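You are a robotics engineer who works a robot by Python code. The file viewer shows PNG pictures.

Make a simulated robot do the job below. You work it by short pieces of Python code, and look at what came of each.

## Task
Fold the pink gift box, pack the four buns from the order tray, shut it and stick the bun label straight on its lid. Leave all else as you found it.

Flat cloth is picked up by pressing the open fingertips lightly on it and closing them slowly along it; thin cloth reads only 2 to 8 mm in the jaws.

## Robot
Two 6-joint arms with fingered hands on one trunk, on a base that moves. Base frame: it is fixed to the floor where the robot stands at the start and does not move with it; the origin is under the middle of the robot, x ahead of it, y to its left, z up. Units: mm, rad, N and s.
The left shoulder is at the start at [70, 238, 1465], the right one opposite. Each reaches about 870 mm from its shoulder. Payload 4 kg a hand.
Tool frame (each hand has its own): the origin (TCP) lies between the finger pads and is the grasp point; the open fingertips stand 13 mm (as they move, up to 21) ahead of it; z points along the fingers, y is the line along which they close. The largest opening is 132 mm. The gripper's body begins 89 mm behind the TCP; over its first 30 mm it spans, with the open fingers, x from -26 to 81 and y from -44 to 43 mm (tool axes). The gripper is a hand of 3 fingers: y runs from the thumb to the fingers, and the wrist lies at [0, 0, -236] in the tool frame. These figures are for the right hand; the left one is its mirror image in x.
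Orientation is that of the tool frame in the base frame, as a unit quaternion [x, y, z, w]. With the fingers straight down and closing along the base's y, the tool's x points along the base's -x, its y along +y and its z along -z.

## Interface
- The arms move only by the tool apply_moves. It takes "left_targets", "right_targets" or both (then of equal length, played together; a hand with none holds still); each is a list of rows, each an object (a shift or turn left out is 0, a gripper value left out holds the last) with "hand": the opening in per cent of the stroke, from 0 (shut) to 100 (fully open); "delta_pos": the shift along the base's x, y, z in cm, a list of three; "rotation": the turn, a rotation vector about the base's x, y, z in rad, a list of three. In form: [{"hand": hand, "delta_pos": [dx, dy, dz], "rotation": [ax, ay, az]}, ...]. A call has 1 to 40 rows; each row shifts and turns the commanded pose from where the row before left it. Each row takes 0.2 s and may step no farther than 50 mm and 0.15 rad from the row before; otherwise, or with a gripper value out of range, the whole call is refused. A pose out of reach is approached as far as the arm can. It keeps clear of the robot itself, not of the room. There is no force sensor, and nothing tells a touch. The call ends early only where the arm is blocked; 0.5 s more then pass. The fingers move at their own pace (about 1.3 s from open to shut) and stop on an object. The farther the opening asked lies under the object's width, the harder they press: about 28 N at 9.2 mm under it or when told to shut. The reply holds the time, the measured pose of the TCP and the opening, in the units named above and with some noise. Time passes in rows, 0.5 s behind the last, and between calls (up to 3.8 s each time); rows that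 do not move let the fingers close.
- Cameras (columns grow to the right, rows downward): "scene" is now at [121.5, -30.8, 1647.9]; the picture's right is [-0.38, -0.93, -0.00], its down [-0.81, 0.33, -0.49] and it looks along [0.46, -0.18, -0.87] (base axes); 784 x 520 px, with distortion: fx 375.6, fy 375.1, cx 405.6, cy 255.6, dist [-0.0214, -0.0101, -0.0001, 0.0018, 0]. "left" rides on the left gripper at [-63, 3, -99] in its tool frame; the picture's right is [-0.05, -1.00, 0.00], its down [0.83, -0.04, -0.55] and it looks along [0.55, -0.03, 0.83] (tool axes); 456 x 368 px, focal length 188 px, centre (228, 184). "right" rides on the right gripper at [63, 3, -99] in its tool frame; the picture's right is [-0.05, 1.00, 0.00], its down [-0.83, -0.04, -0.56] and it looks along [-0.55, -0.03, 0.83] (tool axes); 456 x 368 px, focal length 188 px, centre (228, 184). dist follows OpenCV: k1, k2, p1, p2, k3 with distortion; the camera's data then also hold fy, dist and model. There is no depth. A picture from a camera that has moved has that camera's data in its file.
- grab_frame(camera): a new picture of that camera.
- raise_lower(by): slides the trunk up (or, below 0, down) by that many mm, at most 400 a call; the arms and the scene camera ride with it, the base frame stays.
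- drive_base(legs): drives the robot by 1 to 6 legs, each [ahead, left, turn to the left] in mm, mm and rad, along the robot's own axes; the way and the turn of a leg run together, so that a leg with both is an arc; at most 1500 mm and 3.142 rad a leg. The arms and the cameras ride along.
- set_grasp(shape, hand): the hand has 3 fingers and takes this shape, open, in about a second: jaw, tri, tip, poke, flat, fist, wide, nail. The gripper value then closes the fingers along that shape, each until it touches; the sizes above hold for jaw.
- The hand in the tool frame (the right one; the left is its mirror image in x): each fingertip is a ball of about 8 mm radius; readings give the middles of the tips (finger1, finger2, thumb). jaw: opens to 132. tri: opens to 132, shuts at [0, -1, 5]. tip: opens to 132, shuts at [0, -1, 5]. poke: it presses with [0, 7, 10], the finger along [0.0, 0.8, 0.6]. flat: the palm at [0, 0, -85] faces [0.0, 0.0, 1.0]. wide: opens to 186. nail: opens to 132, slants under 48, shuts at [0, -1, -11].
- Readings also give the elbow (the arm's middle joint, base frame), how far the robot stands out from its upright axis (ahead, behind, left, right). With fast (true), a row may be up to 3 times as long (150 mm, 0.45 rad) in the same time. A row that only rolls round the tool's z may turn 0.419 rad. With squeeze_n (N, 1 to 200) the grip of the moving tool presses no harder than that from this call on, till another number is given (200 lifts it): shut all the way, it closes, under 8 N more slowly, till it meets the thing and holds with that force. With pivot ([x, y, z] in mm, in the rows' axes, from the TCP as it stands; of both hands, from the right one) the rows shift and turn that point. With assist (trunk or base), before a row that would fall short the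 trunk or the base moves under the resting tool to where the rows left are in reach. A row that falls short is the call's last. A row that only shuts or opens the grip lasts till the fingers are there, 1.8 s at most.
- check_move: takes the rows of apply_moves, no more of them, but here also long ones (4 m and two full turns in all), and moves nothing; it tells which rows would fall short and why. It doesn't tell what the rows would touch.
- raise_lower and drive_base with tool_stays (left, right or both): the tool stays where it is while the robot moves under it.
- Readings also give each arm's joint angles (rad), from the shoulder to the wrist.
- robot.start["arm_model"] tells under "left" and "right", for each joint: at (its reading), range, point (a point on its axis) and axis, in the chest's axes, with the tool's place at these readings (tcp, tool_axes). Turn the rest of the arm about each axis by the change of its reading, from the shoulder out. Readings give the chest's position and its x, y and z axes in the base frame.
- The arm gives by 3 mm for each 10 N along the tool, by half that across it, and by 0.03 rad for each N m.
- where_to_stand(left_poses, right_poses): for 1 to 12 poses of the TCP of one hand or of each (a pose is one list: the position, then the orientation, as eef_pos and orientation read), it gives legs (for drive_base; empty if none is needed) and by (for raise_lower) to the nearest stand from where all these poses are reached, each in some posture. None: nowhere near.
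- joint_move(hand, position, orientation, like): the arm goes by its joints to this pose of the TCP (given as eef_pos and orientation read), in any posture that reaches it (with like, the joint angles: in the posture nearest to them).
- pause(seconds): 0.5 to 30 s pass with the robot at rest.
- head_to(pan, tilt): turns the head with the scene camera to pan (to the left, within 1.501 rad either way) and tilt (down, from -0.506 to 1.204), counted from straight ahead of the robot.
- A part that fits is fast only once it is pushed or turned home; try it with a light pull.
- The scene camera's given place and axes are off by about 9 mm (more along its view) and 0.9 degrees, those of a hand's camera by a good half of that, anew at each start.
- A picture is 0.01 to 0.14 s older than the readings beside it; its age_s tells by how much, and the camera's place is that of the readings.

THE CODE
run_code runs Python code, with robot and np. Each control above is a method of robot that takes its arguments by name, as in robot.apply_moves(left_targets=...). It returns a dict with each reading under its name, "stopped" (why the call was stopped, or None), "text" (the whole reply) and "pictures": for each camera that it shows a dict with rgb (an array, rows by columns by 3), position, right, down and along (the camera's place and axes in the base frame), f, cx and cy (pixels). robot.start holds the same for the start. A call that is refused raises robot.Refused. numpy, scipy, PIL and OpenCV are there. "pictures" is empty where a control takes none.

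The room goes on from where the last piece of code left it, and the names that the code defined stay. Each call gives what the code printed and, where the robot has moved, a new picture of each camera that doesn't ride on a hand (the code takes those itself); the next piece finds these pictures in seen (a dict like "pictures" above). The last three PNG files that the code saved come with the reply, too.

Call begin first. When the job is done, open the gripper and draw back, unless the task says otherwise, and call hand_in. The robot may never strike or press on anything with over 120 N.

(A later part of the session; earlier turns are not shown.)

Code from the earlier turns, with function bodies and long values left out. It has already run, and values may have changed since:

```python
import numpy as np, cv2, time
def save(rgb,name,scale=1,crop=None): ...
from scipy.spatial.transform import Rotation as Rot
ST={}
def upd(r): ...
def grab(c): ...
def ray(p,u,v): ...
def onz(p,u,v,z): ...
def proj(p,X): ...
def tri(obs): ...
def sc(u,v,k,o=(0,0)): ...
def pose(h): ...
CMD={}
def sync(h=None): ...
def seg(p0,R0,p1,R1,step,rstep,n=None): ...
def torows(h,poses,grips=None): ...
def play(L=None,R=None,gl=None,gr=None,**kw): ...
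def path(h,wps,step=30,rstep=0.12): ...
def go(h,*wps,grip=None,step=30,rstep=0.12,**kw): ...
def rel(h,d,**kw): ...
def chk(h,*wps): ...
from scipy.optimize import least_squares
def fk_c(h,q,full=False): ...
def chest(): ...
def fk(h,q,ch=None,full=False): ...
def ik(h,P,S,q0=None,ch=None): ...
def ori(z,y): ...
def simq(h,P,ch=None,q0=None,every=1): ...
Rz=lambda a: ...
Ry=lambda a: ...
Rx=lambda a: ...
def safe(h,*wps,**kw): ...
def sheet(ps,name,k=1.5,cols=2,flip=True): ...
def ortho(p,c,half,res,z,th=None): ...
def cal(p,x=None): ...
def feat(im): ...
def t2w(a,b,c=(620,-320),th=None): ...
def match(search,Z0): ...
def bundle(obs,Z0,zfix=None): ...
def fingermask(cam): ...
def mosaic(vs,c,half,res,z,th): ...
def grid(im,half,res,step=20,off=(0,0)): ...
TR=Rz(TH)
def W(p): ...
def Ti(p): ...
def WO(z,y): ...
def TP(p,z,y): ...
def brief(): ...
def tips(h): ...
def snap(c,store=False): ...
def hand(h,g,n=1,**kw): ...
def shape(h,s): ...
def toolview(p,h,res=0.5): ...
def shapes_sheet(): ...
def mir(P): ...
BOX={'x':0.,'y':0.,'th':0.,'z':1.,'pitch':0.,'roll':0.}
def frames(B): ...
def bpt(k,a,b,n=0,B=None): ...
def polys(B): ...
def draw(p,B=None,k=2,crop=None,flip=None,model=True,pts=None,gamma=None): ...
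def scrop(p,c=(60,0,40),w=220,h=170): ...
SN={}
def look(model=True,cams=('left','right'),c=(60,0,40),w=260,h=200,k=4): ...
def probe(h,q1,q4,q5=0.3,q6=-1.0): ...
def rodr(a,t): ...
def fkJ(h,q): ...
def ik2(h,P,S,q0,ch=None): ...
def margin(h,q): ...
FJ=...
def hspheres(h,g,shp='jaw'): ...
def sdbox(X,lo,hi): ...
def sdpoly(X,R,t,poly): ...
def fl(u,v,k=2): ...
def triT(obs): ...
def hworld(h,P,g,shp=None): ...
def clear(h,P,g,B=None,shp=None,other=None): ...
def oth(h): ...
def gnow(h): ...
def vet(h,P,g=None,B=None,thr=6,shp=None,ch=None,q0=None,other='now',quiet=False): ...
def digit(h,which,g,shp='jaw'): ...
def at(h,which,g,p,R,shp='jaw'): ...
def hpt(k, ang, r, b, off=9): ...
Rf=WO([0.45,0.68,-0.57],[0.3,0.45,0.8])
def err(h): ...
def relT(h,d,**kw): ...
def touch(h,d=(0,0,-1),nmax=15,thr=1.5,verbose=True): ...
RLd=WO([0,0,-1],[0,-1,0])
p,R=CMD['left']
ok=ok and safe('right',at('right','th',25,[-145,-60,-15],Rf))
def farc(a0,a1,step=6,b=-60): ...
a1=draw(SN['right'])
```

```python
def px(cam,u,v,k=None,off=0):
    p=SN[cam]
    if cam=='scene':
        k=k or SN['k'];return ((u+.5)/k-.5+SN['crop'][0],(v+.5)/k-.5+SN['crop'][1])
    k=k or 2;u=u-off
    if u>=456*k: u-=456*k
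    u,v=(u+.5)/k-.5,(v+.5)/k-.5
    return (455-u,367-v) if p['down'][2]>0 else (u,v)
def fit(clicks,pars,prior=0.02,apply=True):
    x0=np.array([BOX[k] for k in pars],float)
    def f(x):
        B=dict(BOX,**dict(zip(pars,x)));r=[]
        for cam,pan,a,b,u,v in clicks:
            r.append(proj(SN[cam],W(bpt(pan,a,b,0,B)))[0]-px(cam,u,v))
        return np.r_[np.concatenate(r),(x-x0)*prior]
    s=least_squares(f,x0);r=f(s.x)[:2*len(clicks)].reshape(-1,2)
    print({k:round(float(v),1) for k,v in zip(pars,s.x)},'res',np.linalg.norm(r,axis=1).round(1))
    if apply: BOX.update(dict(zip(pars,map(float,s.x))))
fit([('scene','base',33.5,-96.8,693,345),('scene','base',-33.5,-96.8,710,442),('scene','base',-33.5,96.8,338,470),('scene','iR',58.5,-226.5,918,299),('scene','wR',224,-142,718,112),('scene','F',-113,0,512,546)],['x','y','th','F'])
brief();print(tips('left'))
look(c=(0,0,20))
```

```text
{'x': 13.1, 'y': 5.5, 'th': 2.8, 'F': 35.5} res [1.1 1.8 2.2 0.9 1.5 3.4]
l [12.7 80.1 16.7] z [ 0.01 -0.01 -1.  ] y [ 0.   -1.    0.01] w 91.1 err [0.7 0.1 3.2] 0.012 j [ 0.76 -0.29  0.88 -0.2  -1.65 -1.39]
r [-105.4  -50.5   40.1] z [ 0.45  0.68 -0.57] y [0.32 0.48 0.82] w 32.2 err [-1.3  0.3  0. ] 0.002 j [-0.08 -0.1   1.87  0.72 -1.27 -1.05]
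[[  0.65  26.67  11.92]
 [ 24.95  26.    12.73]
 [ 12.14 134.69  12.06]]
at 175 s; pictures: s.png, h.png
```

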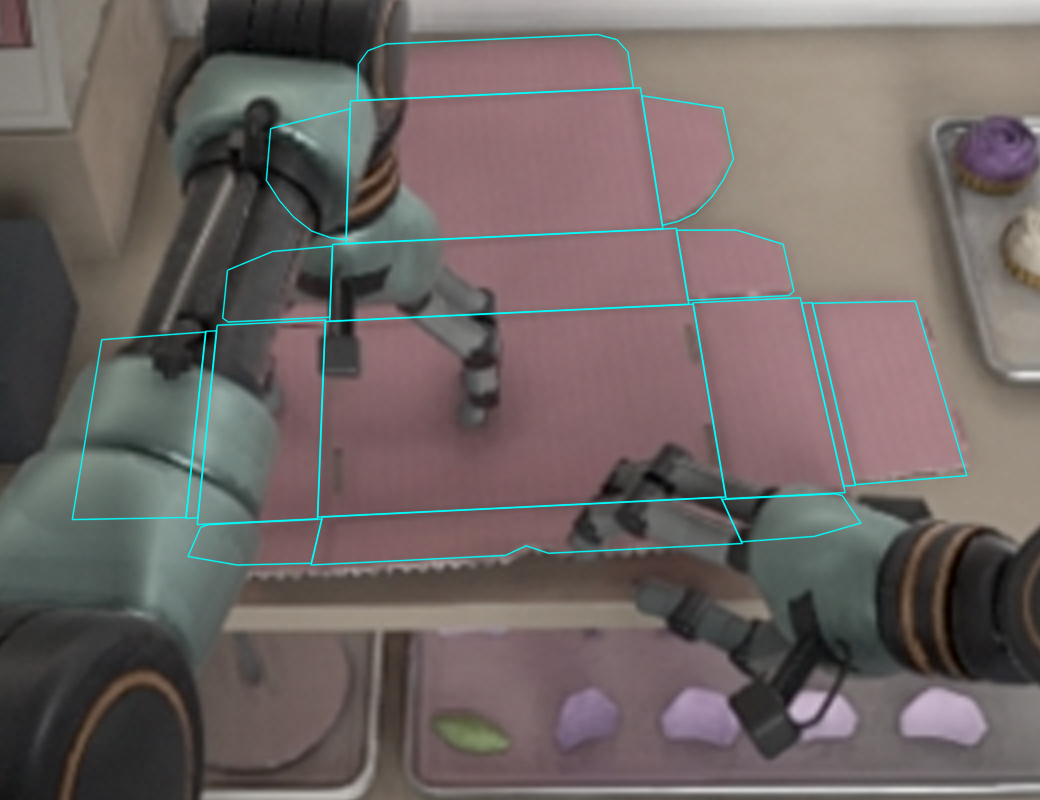

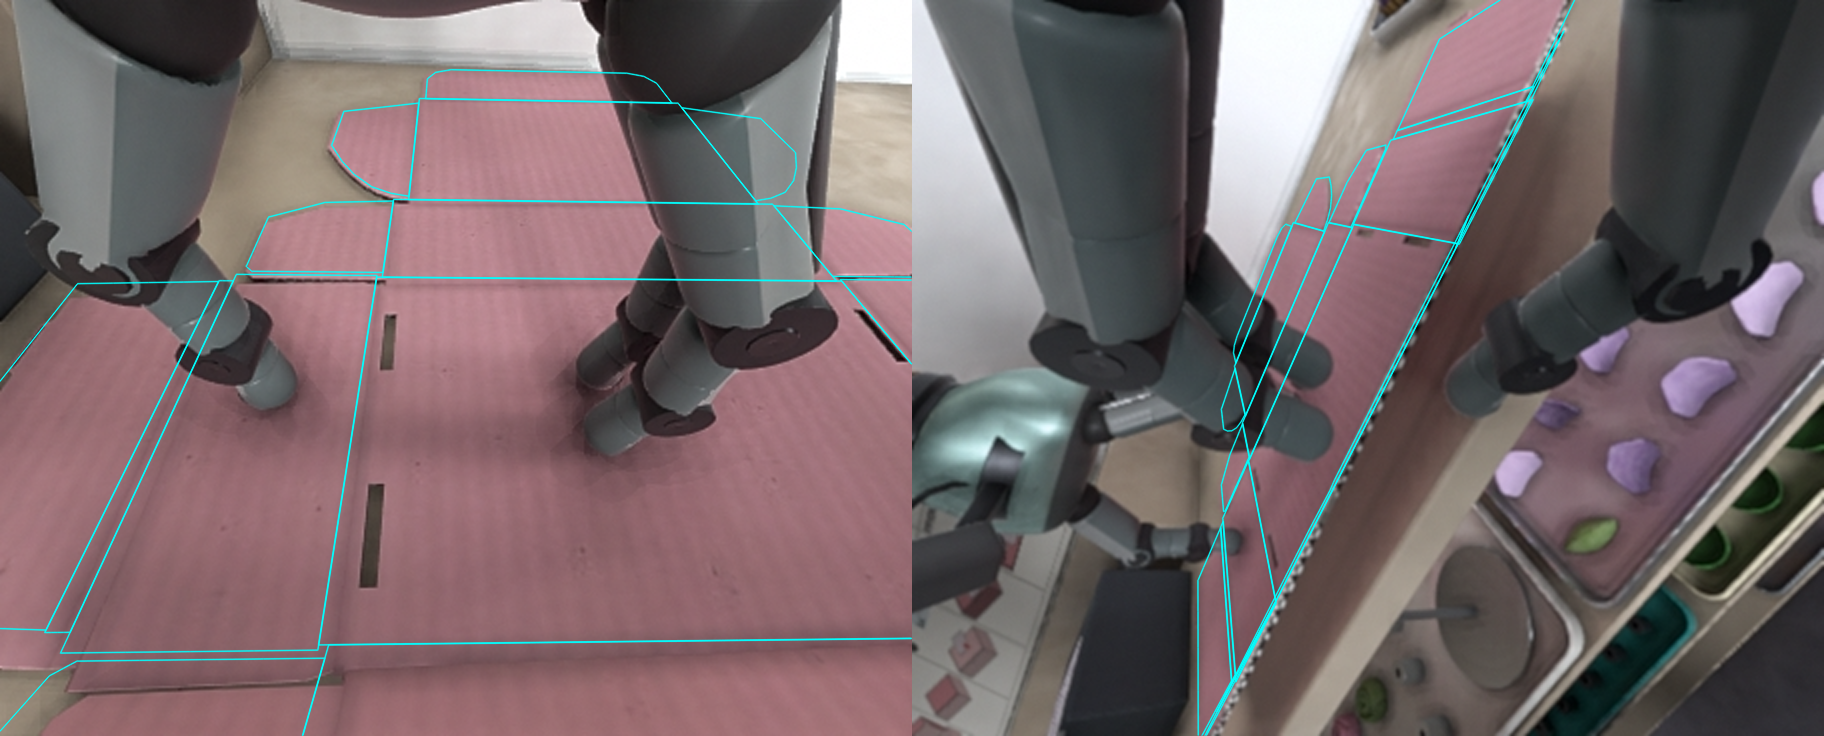

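```python
fit([('left','base',33.5,96.8,389,342),('left','base',-33.5,96.8,371,535),('left','base',33.5,-96.8,880,335),('left','base',64,102.7,380,280),('left','wL',178,142,328,149),('left','lid',122.5,92.5,408,201),('scene','base',33.5,-96.8,693,345),('scene','base',-33.5,-96.8,710,442),('scene','wR',224,-142,718,112),('scene','F',-113,0,512,546),('scene','F',-123,100,305,570),('right','F',-123,-100.3,1456,238)],['x','y','th','F'])
go('right',at('right','th',25,[-150,-60,20],Rf))
def boxT(B=None):
    B=B or BOX;return np.array([B['x'],B['y'],0]),Rz(np.radians(B['th']))
def carry(h,x,y,th,dz=0):
    c,R=boxT();p,S=CMD[h];D=Rz(np.radians(th))*R.inv()
    return (W(D.apply(Ti(p)-c)+[x,y,dz]),D*S)
go('left',carry('left',-3,0,0),step=3,rstep=0.012)
BOX.update(x=-3,y=0,th=0)
brief();look(c=(0,0,20))
```

```text
{'x': 9.1, 'y': 6.2, 'th': 2.3, 'F': 38.4} res [ 4.8 10.4  4.5  2.7  2.1  0.7  2.4  3.6  1.9  2.5  1.5 11.1]
l [ 3.9 75.2 15.3] z [ 0.01 -0.01 -1.  ] y [-0.04 -1.    0.01] w 92.1 err [1.1 1.6 1.8] 0.014 j [ 0.72 -0.31  0.94 -0.22 -1.67 -1.43]
r [-146.1  -50.5   42.3] z [ 0.45  0.68 -0.57] y [0.32 0.48 0.82] w 32.2 err [-2.3  0.3 -0.5] 0.002 j [-0.2  -0.12  2.    0.7  -1.28 -1.06]
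at 177 s; pictures: scene, s.png, h.png
```

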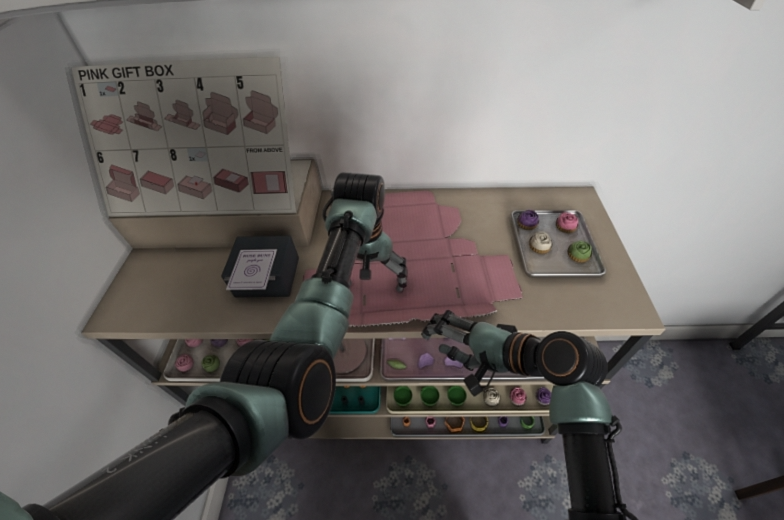

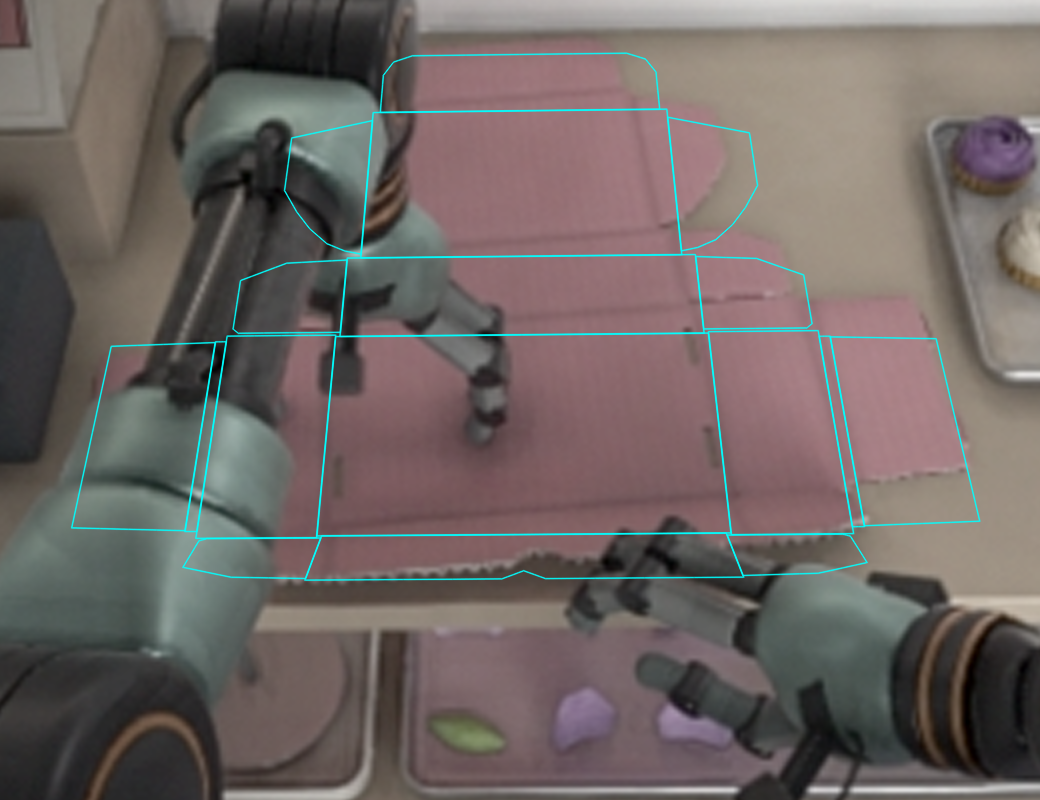

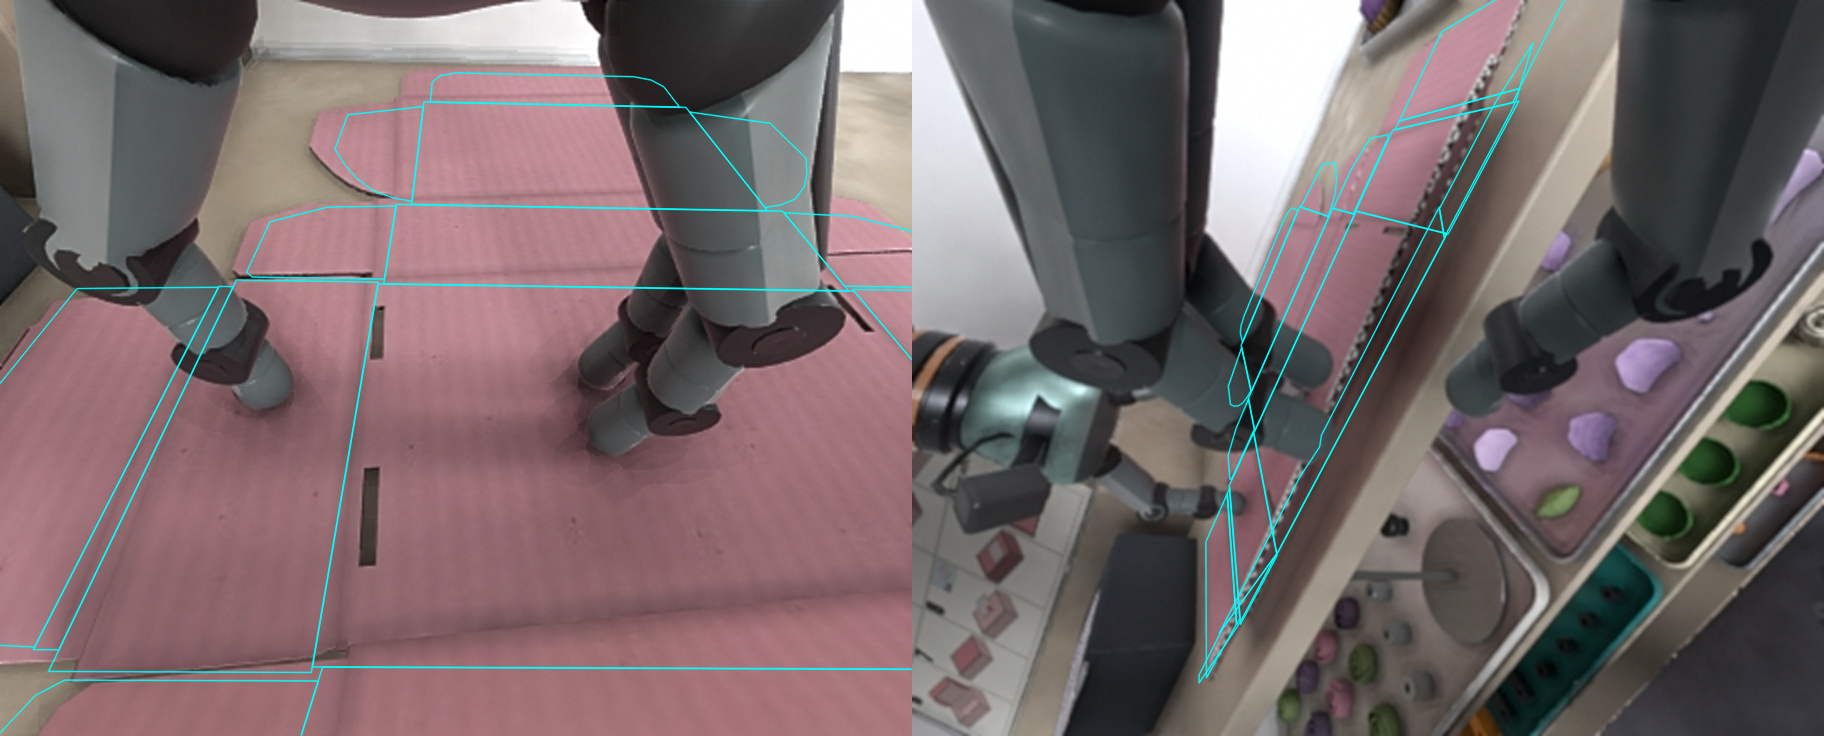

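```python
relT('left',[0,8,25])
VL=TP([-20,150,110],[-0.15,-0.55,-0.82],[0,-1,0]);VR=TP([-30,-150,110],[-0.15,0.55,-0.82],[0,1,0])
safe('left',VL,grip=100)
safe('right',TP([-130,-110,90],[0.3,0.65,-0.7],[0.15,0.7,0.6]),VR,grip=100)
upd(robot.pause(seconds=0.5));brief();look(model=False,c=(0,0,20))
```

```text
l [-20.4 148.5 110.7] z [-0.15 -0.55 -0.82] y [ 0.1  -0.83  0.54] w 131.8 err [-0.4 -1.5  0.7] 0.005 j [ 0.74  0.08  1.14  0.7  -1.99 -1.32]
r [ -29.6 -148.9  110.1] z [-0.15  0.55 -0.82] y [0.1  0.83 0.54] w 130.1 err [0.4 1.1 0.1] 0.001 j [ 0.7   0.1   1.21  0.73 -2.01 -1.29]
at 182 s; pictures: scene, s.png, h.png
```

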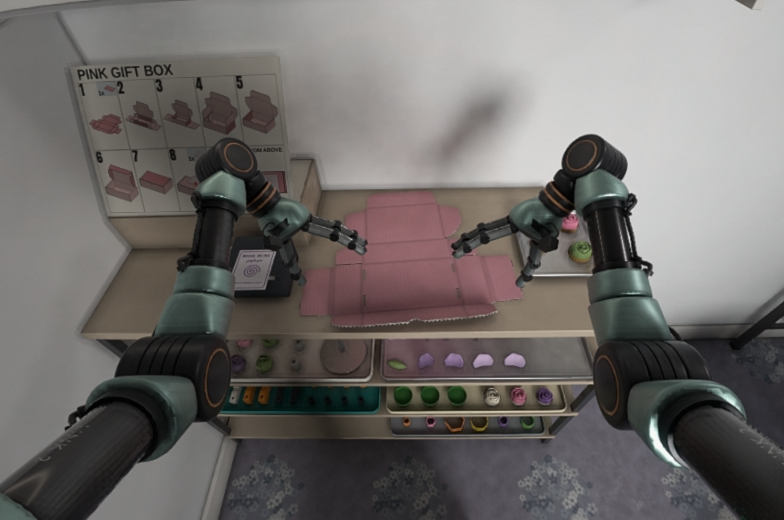

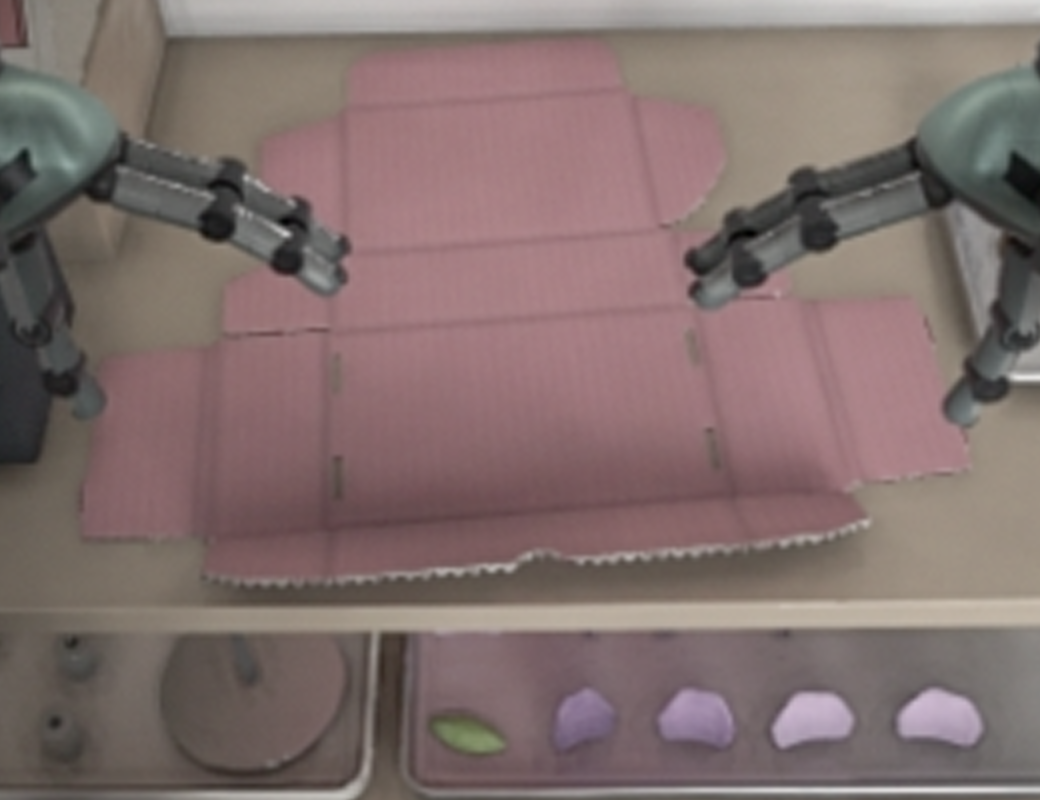

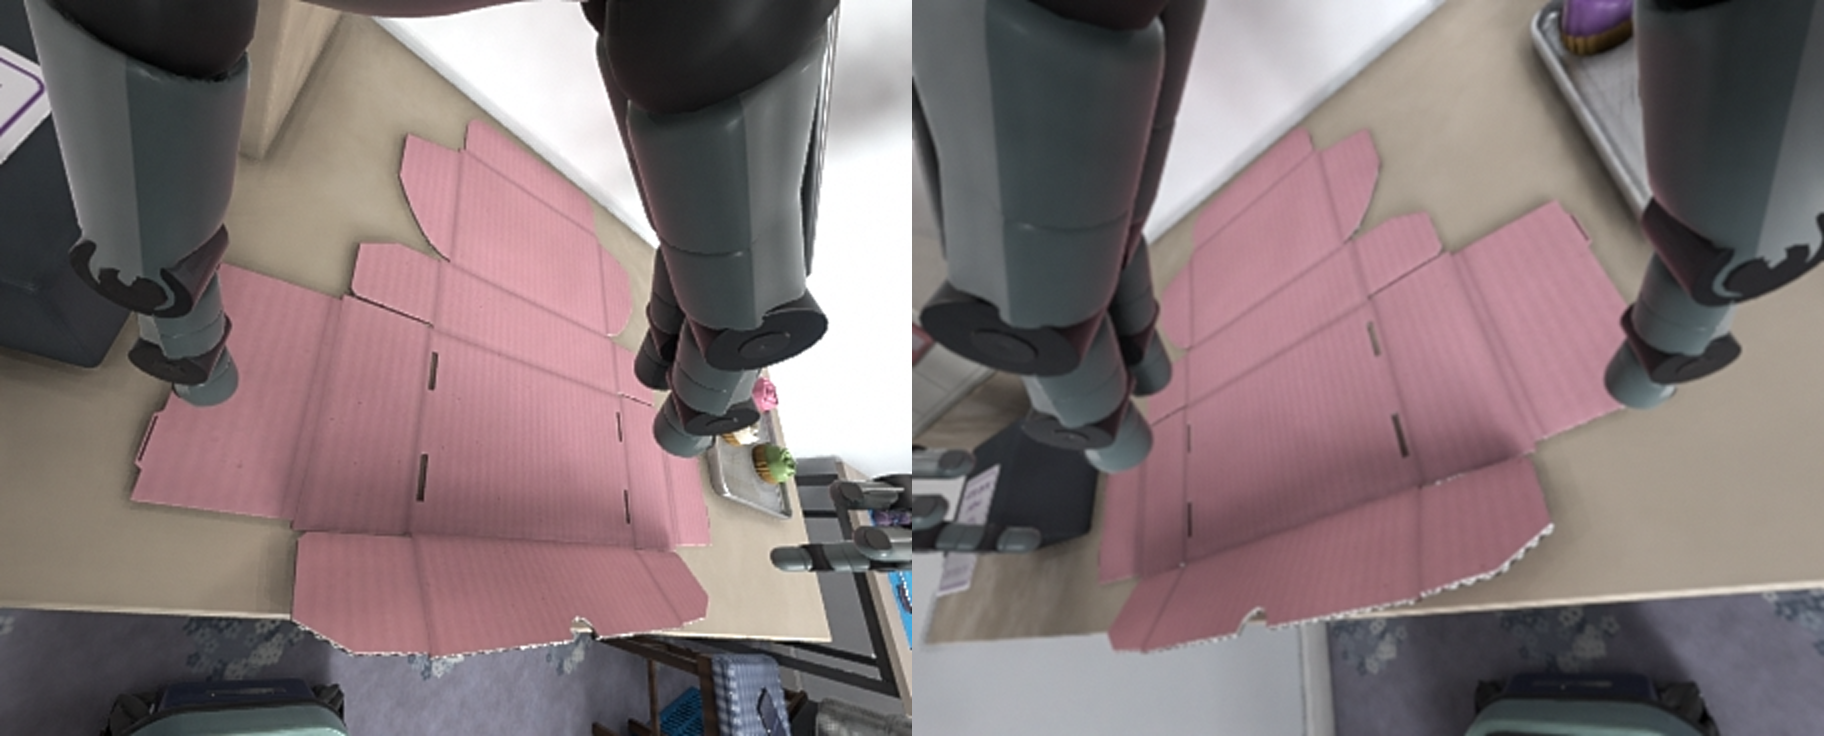

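```python
fit([('left','base',33.5,96.8,433,371),('left','base',-33.5,96.8,422,477),('left','base',33.5,-96.8,620,427),('left','base',-33.5,-96.8,627,506),('left','wL',224,142,407,134),('left','iL',-58.5,226.5,132,499),
('right','base',33.5,-96.8,1374,338),('right','base',-33.5,-96.8,1400,435),('right','base',33.5,96.8,1188,438),('right','base',-33.5,96.8,1189,519),('right','wR',224,-142,1367,129),('right','iR',58.5,-226.5,1556,201),
('left','F',-123,100.3,431,656),('left','F',-113,0,583,620),('right','F',-123,-100.3,1420,598),('right','F',-113,0,1255,610),('right','eFR',-106,-160.3,1553,525),('left','eFL',-106,160.3,293,618)],['x','y','th','F','eFL','eFR'])
save(np.hstack([draw(SN[c]) for c in('left','right')]),'h.png')
```

```text
{'x': 8.4, 'y': 0.3, 'th': 4.8, 'F': 38.1, 'eFL': 2.6, 'eFR': 1.7} res [1.  1.1 1.5 1.3 0.9 3.2 1.4 1.6 1.6 1.4 1.4 2.4 0.9 2.1 0.3 0.8 1.9 1. ]
at 182 s; pictures: h.png
```

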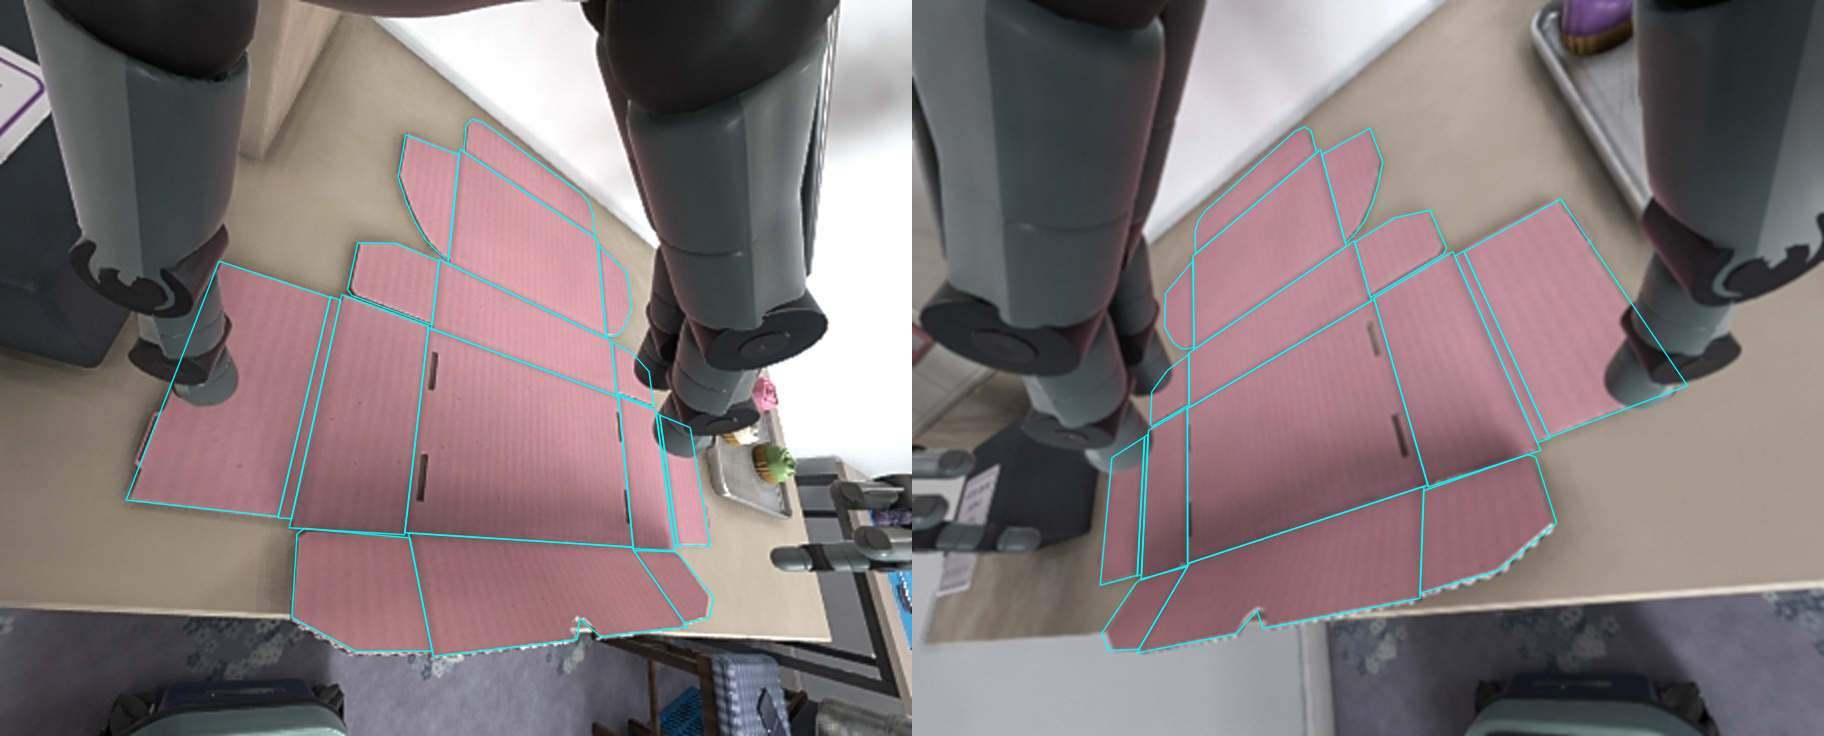

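```python
FJ['wide']=([0,71,100],[FJ['jaw'][1][0],FJ['jaw'][1][-1],[72,-57,92,-31,102.7,-12.7,-67,-52,-91,-34,-102,-15.5]])
def gnow(h): return ST[h+'_grip_width']/(1.86 if ST[h+'_shape']=='wide' else 1.32)
def BP(p,R=None,B=None):
    c,Rb=boxT(B);q=Rb.apply(np.array(p,float))+c
    return q if R is None else (W(q),Rb*R)
safe('right',TP([-120,-150,110],[0.45,0.68,-0.57],[0.3,0.45,0.8]))
shape('right','flat')
safe('left',TP([0,110,110],[0,-0.15,-1],[0,-1,0]));shape('left','wide')
Rh=WO([0,-0.012,-1],[0,-1,0])
wps=[BP([0,80,50],Rh),BP([0,50,12],Rh)]
vet('left',path('left',wps),100)
if safe('left',*wps):
    relT('left',[0,0,-9]);touch('left',nmax=14,thr=2.5);brief();print(ST['left_fingertips'])
```

```text
left n 5 ikerr 0.0 margin [ 1.9  -0.02  0.44  2.64  0.11  1.59] dq 0.11 qend [ 0.79 -0.34  0.79 -0.23 -1.61 -1.26] {}
NOT REACH left left hand would fall short: row 2 (row 2: the arm would meet the robot's body; short by 22.0 mm and 0.0 rad; the last pose is in reach with the trunk moved by 50.0 mm; with assist the robot looks for a place from which the rows are in reach)
left fingertips at the last pose, as now bent (base frame): [[513.0, -369.0, 875.0], [537.0, -370.0, 876.0], [527.0, -167.0, 876.0]]
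at 187 s; pictures: scene
```

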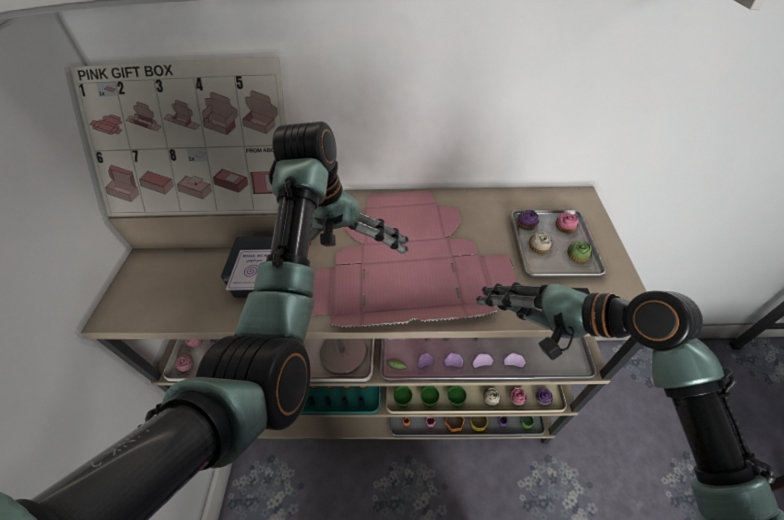

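```python
def drive(legs,stay=None):
    kw={'tool_stays':stay} if stay else {}
    r=upd(robot.drive_base(legs=legs,**kw))
    if r['stopped']: print('DRIVE STOPPED',r['stopped'])
    upd(robot.pause(seconds=1.5));sync();print('chest',Ti(ST['chest position']).round(),ST['robot x, y, heading']);return not r['stopped']
def trunk(by,stay=None):
    kw={'tool_stays':stay} if stay else {}
    r=upd(robot.raise_lower(by=by,**kw))
    if r['stopped']: print('TRUNK STOPPED',r['stopped'])
    upd(robot.pause(seconds=1));sync();print('chest',Ti(ST['chest position']).round());return not r['stopped']
if drive([[-10,-30,0]]):
    vet('left',path('left',wps),100)
    if safe('left',*wps):
        relT('left',[0,0,-9]);touch('left',nmax=14,thr=2.5);brief();print(ST['left_fingertips'])
```

```text
chest [-613.  -34.  456.] [-100.5, -291.0, -0.084]
left n 5 ikerr 0.0 margin [1.9  0.04 0.44 2.68 0.11 1.58] dq 0.11 qend [ 0.8  -0.28  0.79 -0.19 -1.61 -1.3 ] {}
  [ 4.2 50.2  2. ] e 0.0 tips [0. 0. 0.] [15.7 17.5 17.1]
  [ 4.2 50.2  1. ] e 1.2 tips [1.2 1.2 1.2] [15.9 17.7 17.3]
  [ 4.2 50.2  0. ] e 0.7 tips [0.7 0.7 0.7] [14.4 16.2 15.8]
  [ 4.2 50.2 -1. ] e 0.8 tips [0.8 0.8 0.8] [13.5 15.3 14.9]
  [ 4.2 50.2 -2. ] e -1.2 tips [-1.2 -1.2 -1.2] [10.5 12.3 11.9]
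  [ 4.2 50.2 -3. ] e -0.6 tips [-0.6 -0.6 -0.6] [10.1 11.9 11.5]
  [ 4.2 50.2 -4. ] e 0.4 tips [0.4 0.4 0.4] [10.1 11.9 11.5]
  [ 4.2 50.2 -5. ] e -0.3 tips [ 0.9 -0.3  0.5] [ 9.6 10.2 10.6]
  [ 4.2 50.2 -6. ] e 0.3 tips [1.7 0.2 0.9] [ 9.4  9.7 10. ]
  [ 4.2 50.2 -7. ] e 1.2 tips [2.6 0.5 1.8] [9.3 9.  9.9]
  [ 4.2 50.2 -8. ] e 2.0 tips [4.  1.8 2.6] [9.7 9.3 9.7]
l [ 5.4 49.5 -5.1] z [-0.   -0.01 -1.  ] y [ 0.08 -1.    0.01] w 185.4 err [ 1.2 -0.7  2.9] 0.005 j [ 0.8  -0.28  0.75 -0.18 -1.57 -1.3 ]
r [-132.3 -181.9  108.8] z [ 0.45  0.68 -0.57] y [0.32 0.48 0.82] w 0.0 err [-0.3 -1.7 -0.8] 0.003 j [-0.09  0.39  2.08  1.07 -1.23 -0.77]
[[-12.9, 102.6, -13.5], [11.8, 102.2, -13.2], [0.1, -101.7, -16.0]]
at 198 s; pictures: scene
```

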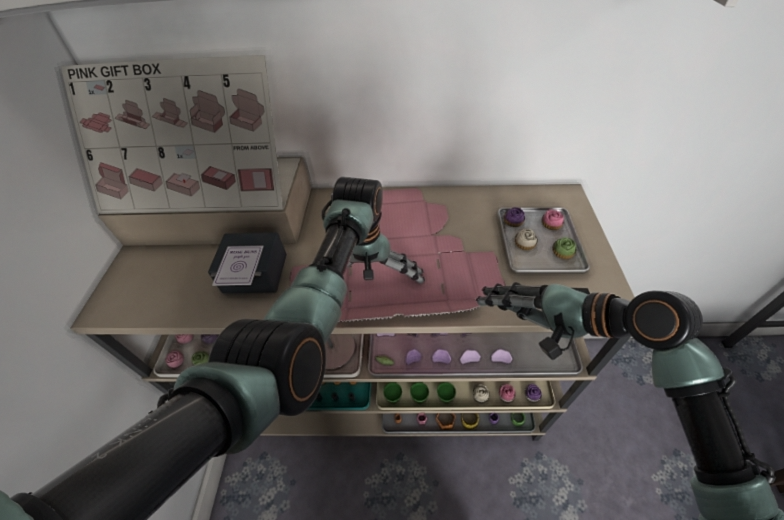

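```python
go('left',carry('left',-3,0,0),step=3,rstep=0.012)
BOX.update(x=-3,y=0,th=0,eFL=0,eFR=0)
brief();look(c=(0,0,20))
```

```text
l [ 0.5 49.8 -5.1] z [ 0.   -0.01 -1.  ] y [ 0.01 -1.    0.01] w 185.5 err [ 3.5 -0.2  2.9] 0.014 j [ 0.76 -0.28  0.82 -0.19 -1.59 -1.37]
r [-132.1 -182.   108.6] z [ 0.45  0.68 -0.57] y [0.32 0.48 0.82] w 0.0 err [-0.1 -1.8 -1. ] 0.0 j [-0.09  0.39  2.08  1.07 -1.23 -0.77]
at 200 s; pictures: scene, s.png, h.png
```

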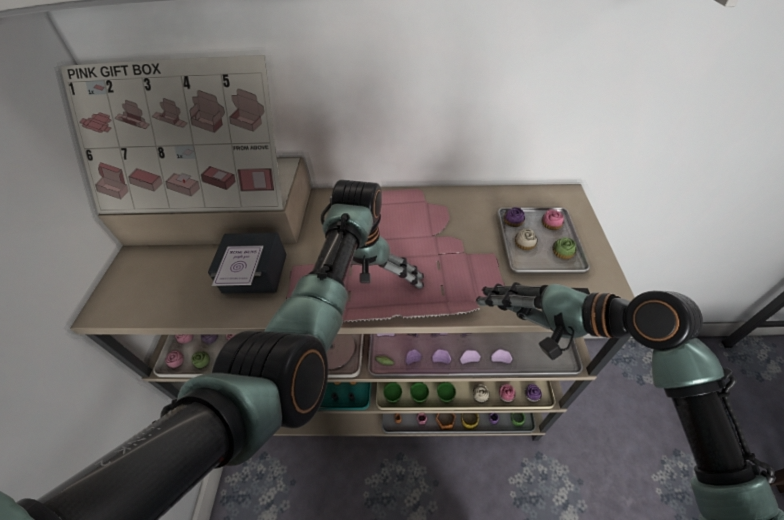

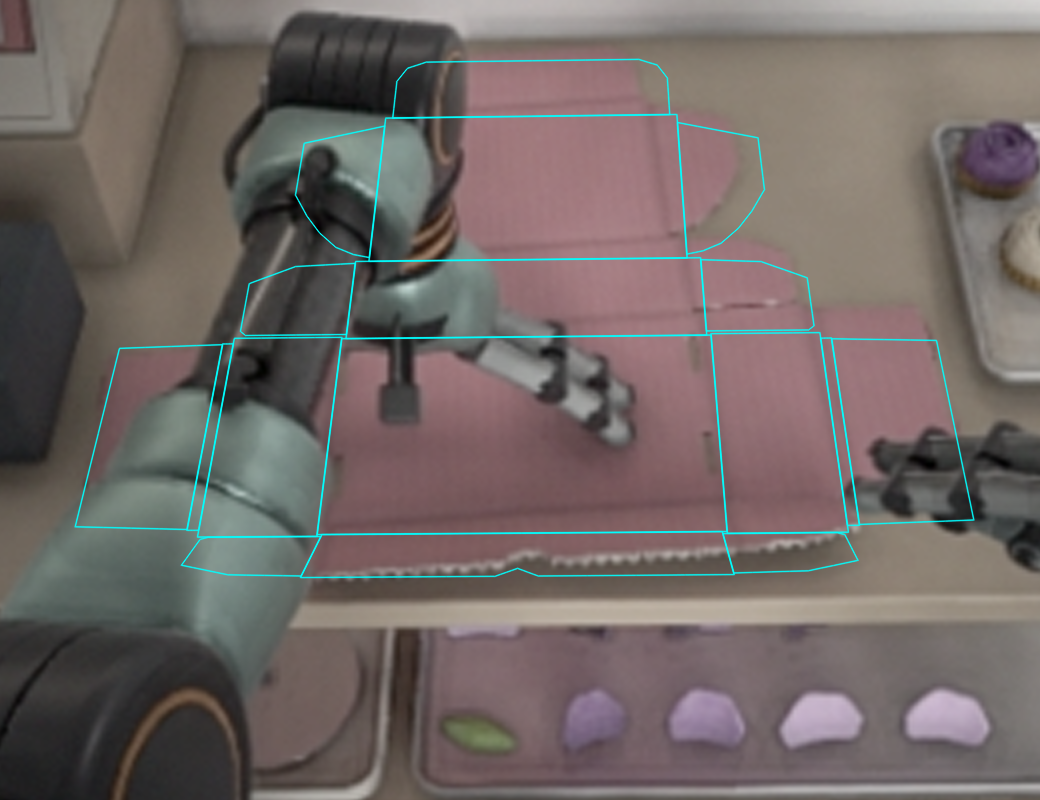

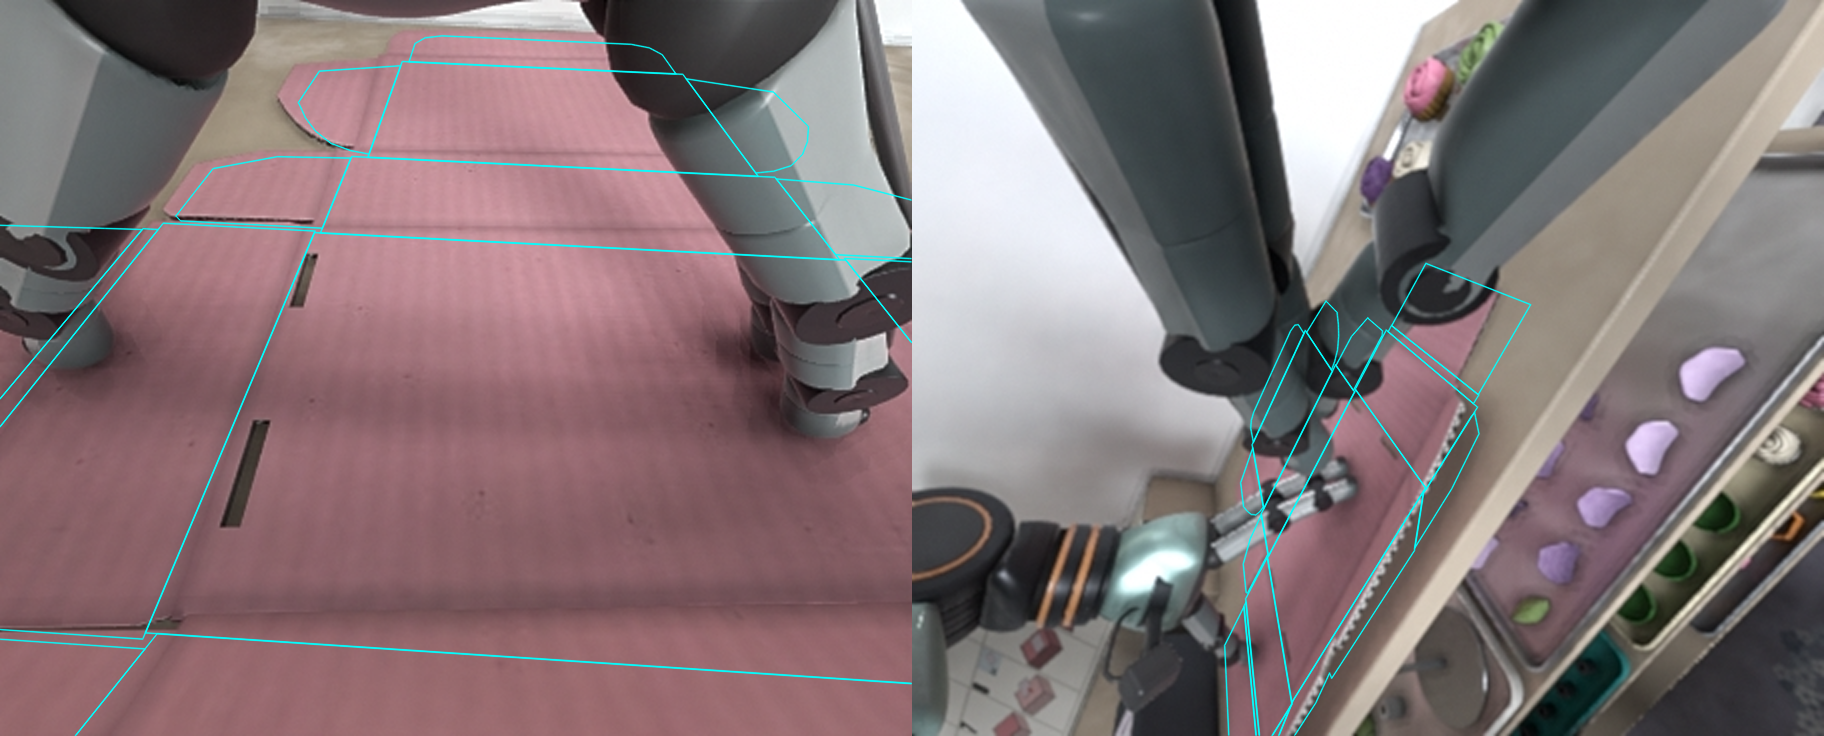

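```python
fit([('left','base',33.5,96.8,303,280),('left','base',-33.5,96.8,245,473),('left','wL',178,142,278,98),('scene','base',33.5,-96.8,696,350),('scene','base',-33.5,-96.8,709,450),('scene','wR',224,-142,730,122),('scene','iR',58.5,-226.5,922,308)],['x','y','th'])
relT('left',[0,0,-4.5]);print(err('left'),tips('left').round(1))
Rf=WO([0.42,0.77,-0.48],[0.2,0.4,0.88])
def farc(a0,a1,step=6,b=-55,r=48,R=None,which='f2'):
    n=max(1,int(np.ceil(abs(a1-a0)/step)));R=R or Rf
    return [at('right',which,0,BP(hpt(-1,t,r,b)),R,'flat') for t in np.linspace(a0,a1,n+1)]
A=farc(20,122)
vet('right',A,0,B=[dict(BOX,F=t) for t in np.linspace(20,122,len(A))],thr=12)
wps=[(A[0][0]+TR.apply([-35,-20,30]),Rf),(A[0][0]+TR.apply([-25,0,3]),Rf),A[1]]
vet('right',path('right',wps,step=10),0,thr=10);print(chk('right',*wps,*A[1:])[:200])
```

```text
{'x': 6.2, 'y': 0.4, 'th': 3.8} res [1.1 1.3 1.7 1.4 1.6 1.  0.3]
[3.44 0.1  7.6 ] [[-11.  -52.7   8.6]
 [ 13.6 -52.6   9.3]
 [ -0.7 152.    9.9]]
right n 18 ikerr 0.1 margin [1.08 0.13 0.81 1.87 0.8  1.69] dq 0.02 qend [ 0.13 -0.03  1.55  0.95 -1.19 -1.23] {'table': (1.0, 'f2T', 0), 'F': (-8.1, 'f2D', 0)}
right n 20 ikerr 0.2 margin [0.96 0.15 0.47 1.79 0.78 1.69] dq 0.04 qend [-0.07 -0.02  1.67  0.98 -1.15 -1.3 ] {'table': (6.0, 'f2T', 19), 'F': (4.4, 'f2M', 19)}
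every row is in reach
right fingertips at the last pose, as now bent (base frame): [[457.0, -358.0, 896.0], [477.0, -371.0, 897.0], [459.0, -376.0, 902.0]]
at 201 s; pictures: scene
```

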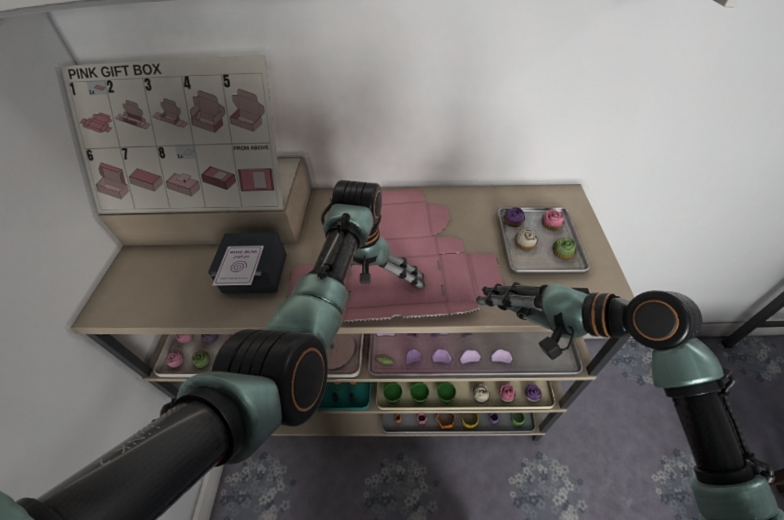

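```python
s0_=farc(26,26)[0]
wps=[(s0_[0]+TR.apply([-35,-20,30]),Rf),(s0_[0]+TR.apply([-25,0,0]),Rf),s0_]
ims=[]
if safe('right',*wps,step=15):
    last=26
    for t in(50,70,90,112):
        play(R=farc(last,t)[1:]);last=t;BOX['F']=t
        print(t,'eR',err('right').round(1),'eL',err('left').round(1),tips('left')[:,2].round(1))
        ims.append(draw(snap('left'),k=1.5))
    save(np.vstack([np.hstack(ims[:2]),np.hstack(ims[2:])]),'a.png')
    look(c=(0,0,20),cams=('right',))
```

```text
50 eR [-0.5 -0.4 -1.5] eL [ 4.6 -0.2  6.9] [8.3 8.5 9. ]
70 eR [-0.9 -2.8 -1.8] eL [3.7 0.  8.1] [ 9.8 10.5 10. ]
90 eR [-1.6 -1.8 -0.4] eL [4.1 0.4 8.1] [ 9.5  9.7 10.2]
112 eR [-1.4 -1.4  1. ] eL [4.  0.3 8.1] [ 9.3  9.5 10.4]
at 210 s; pictures: scene, a.png, s.png, h.png
```

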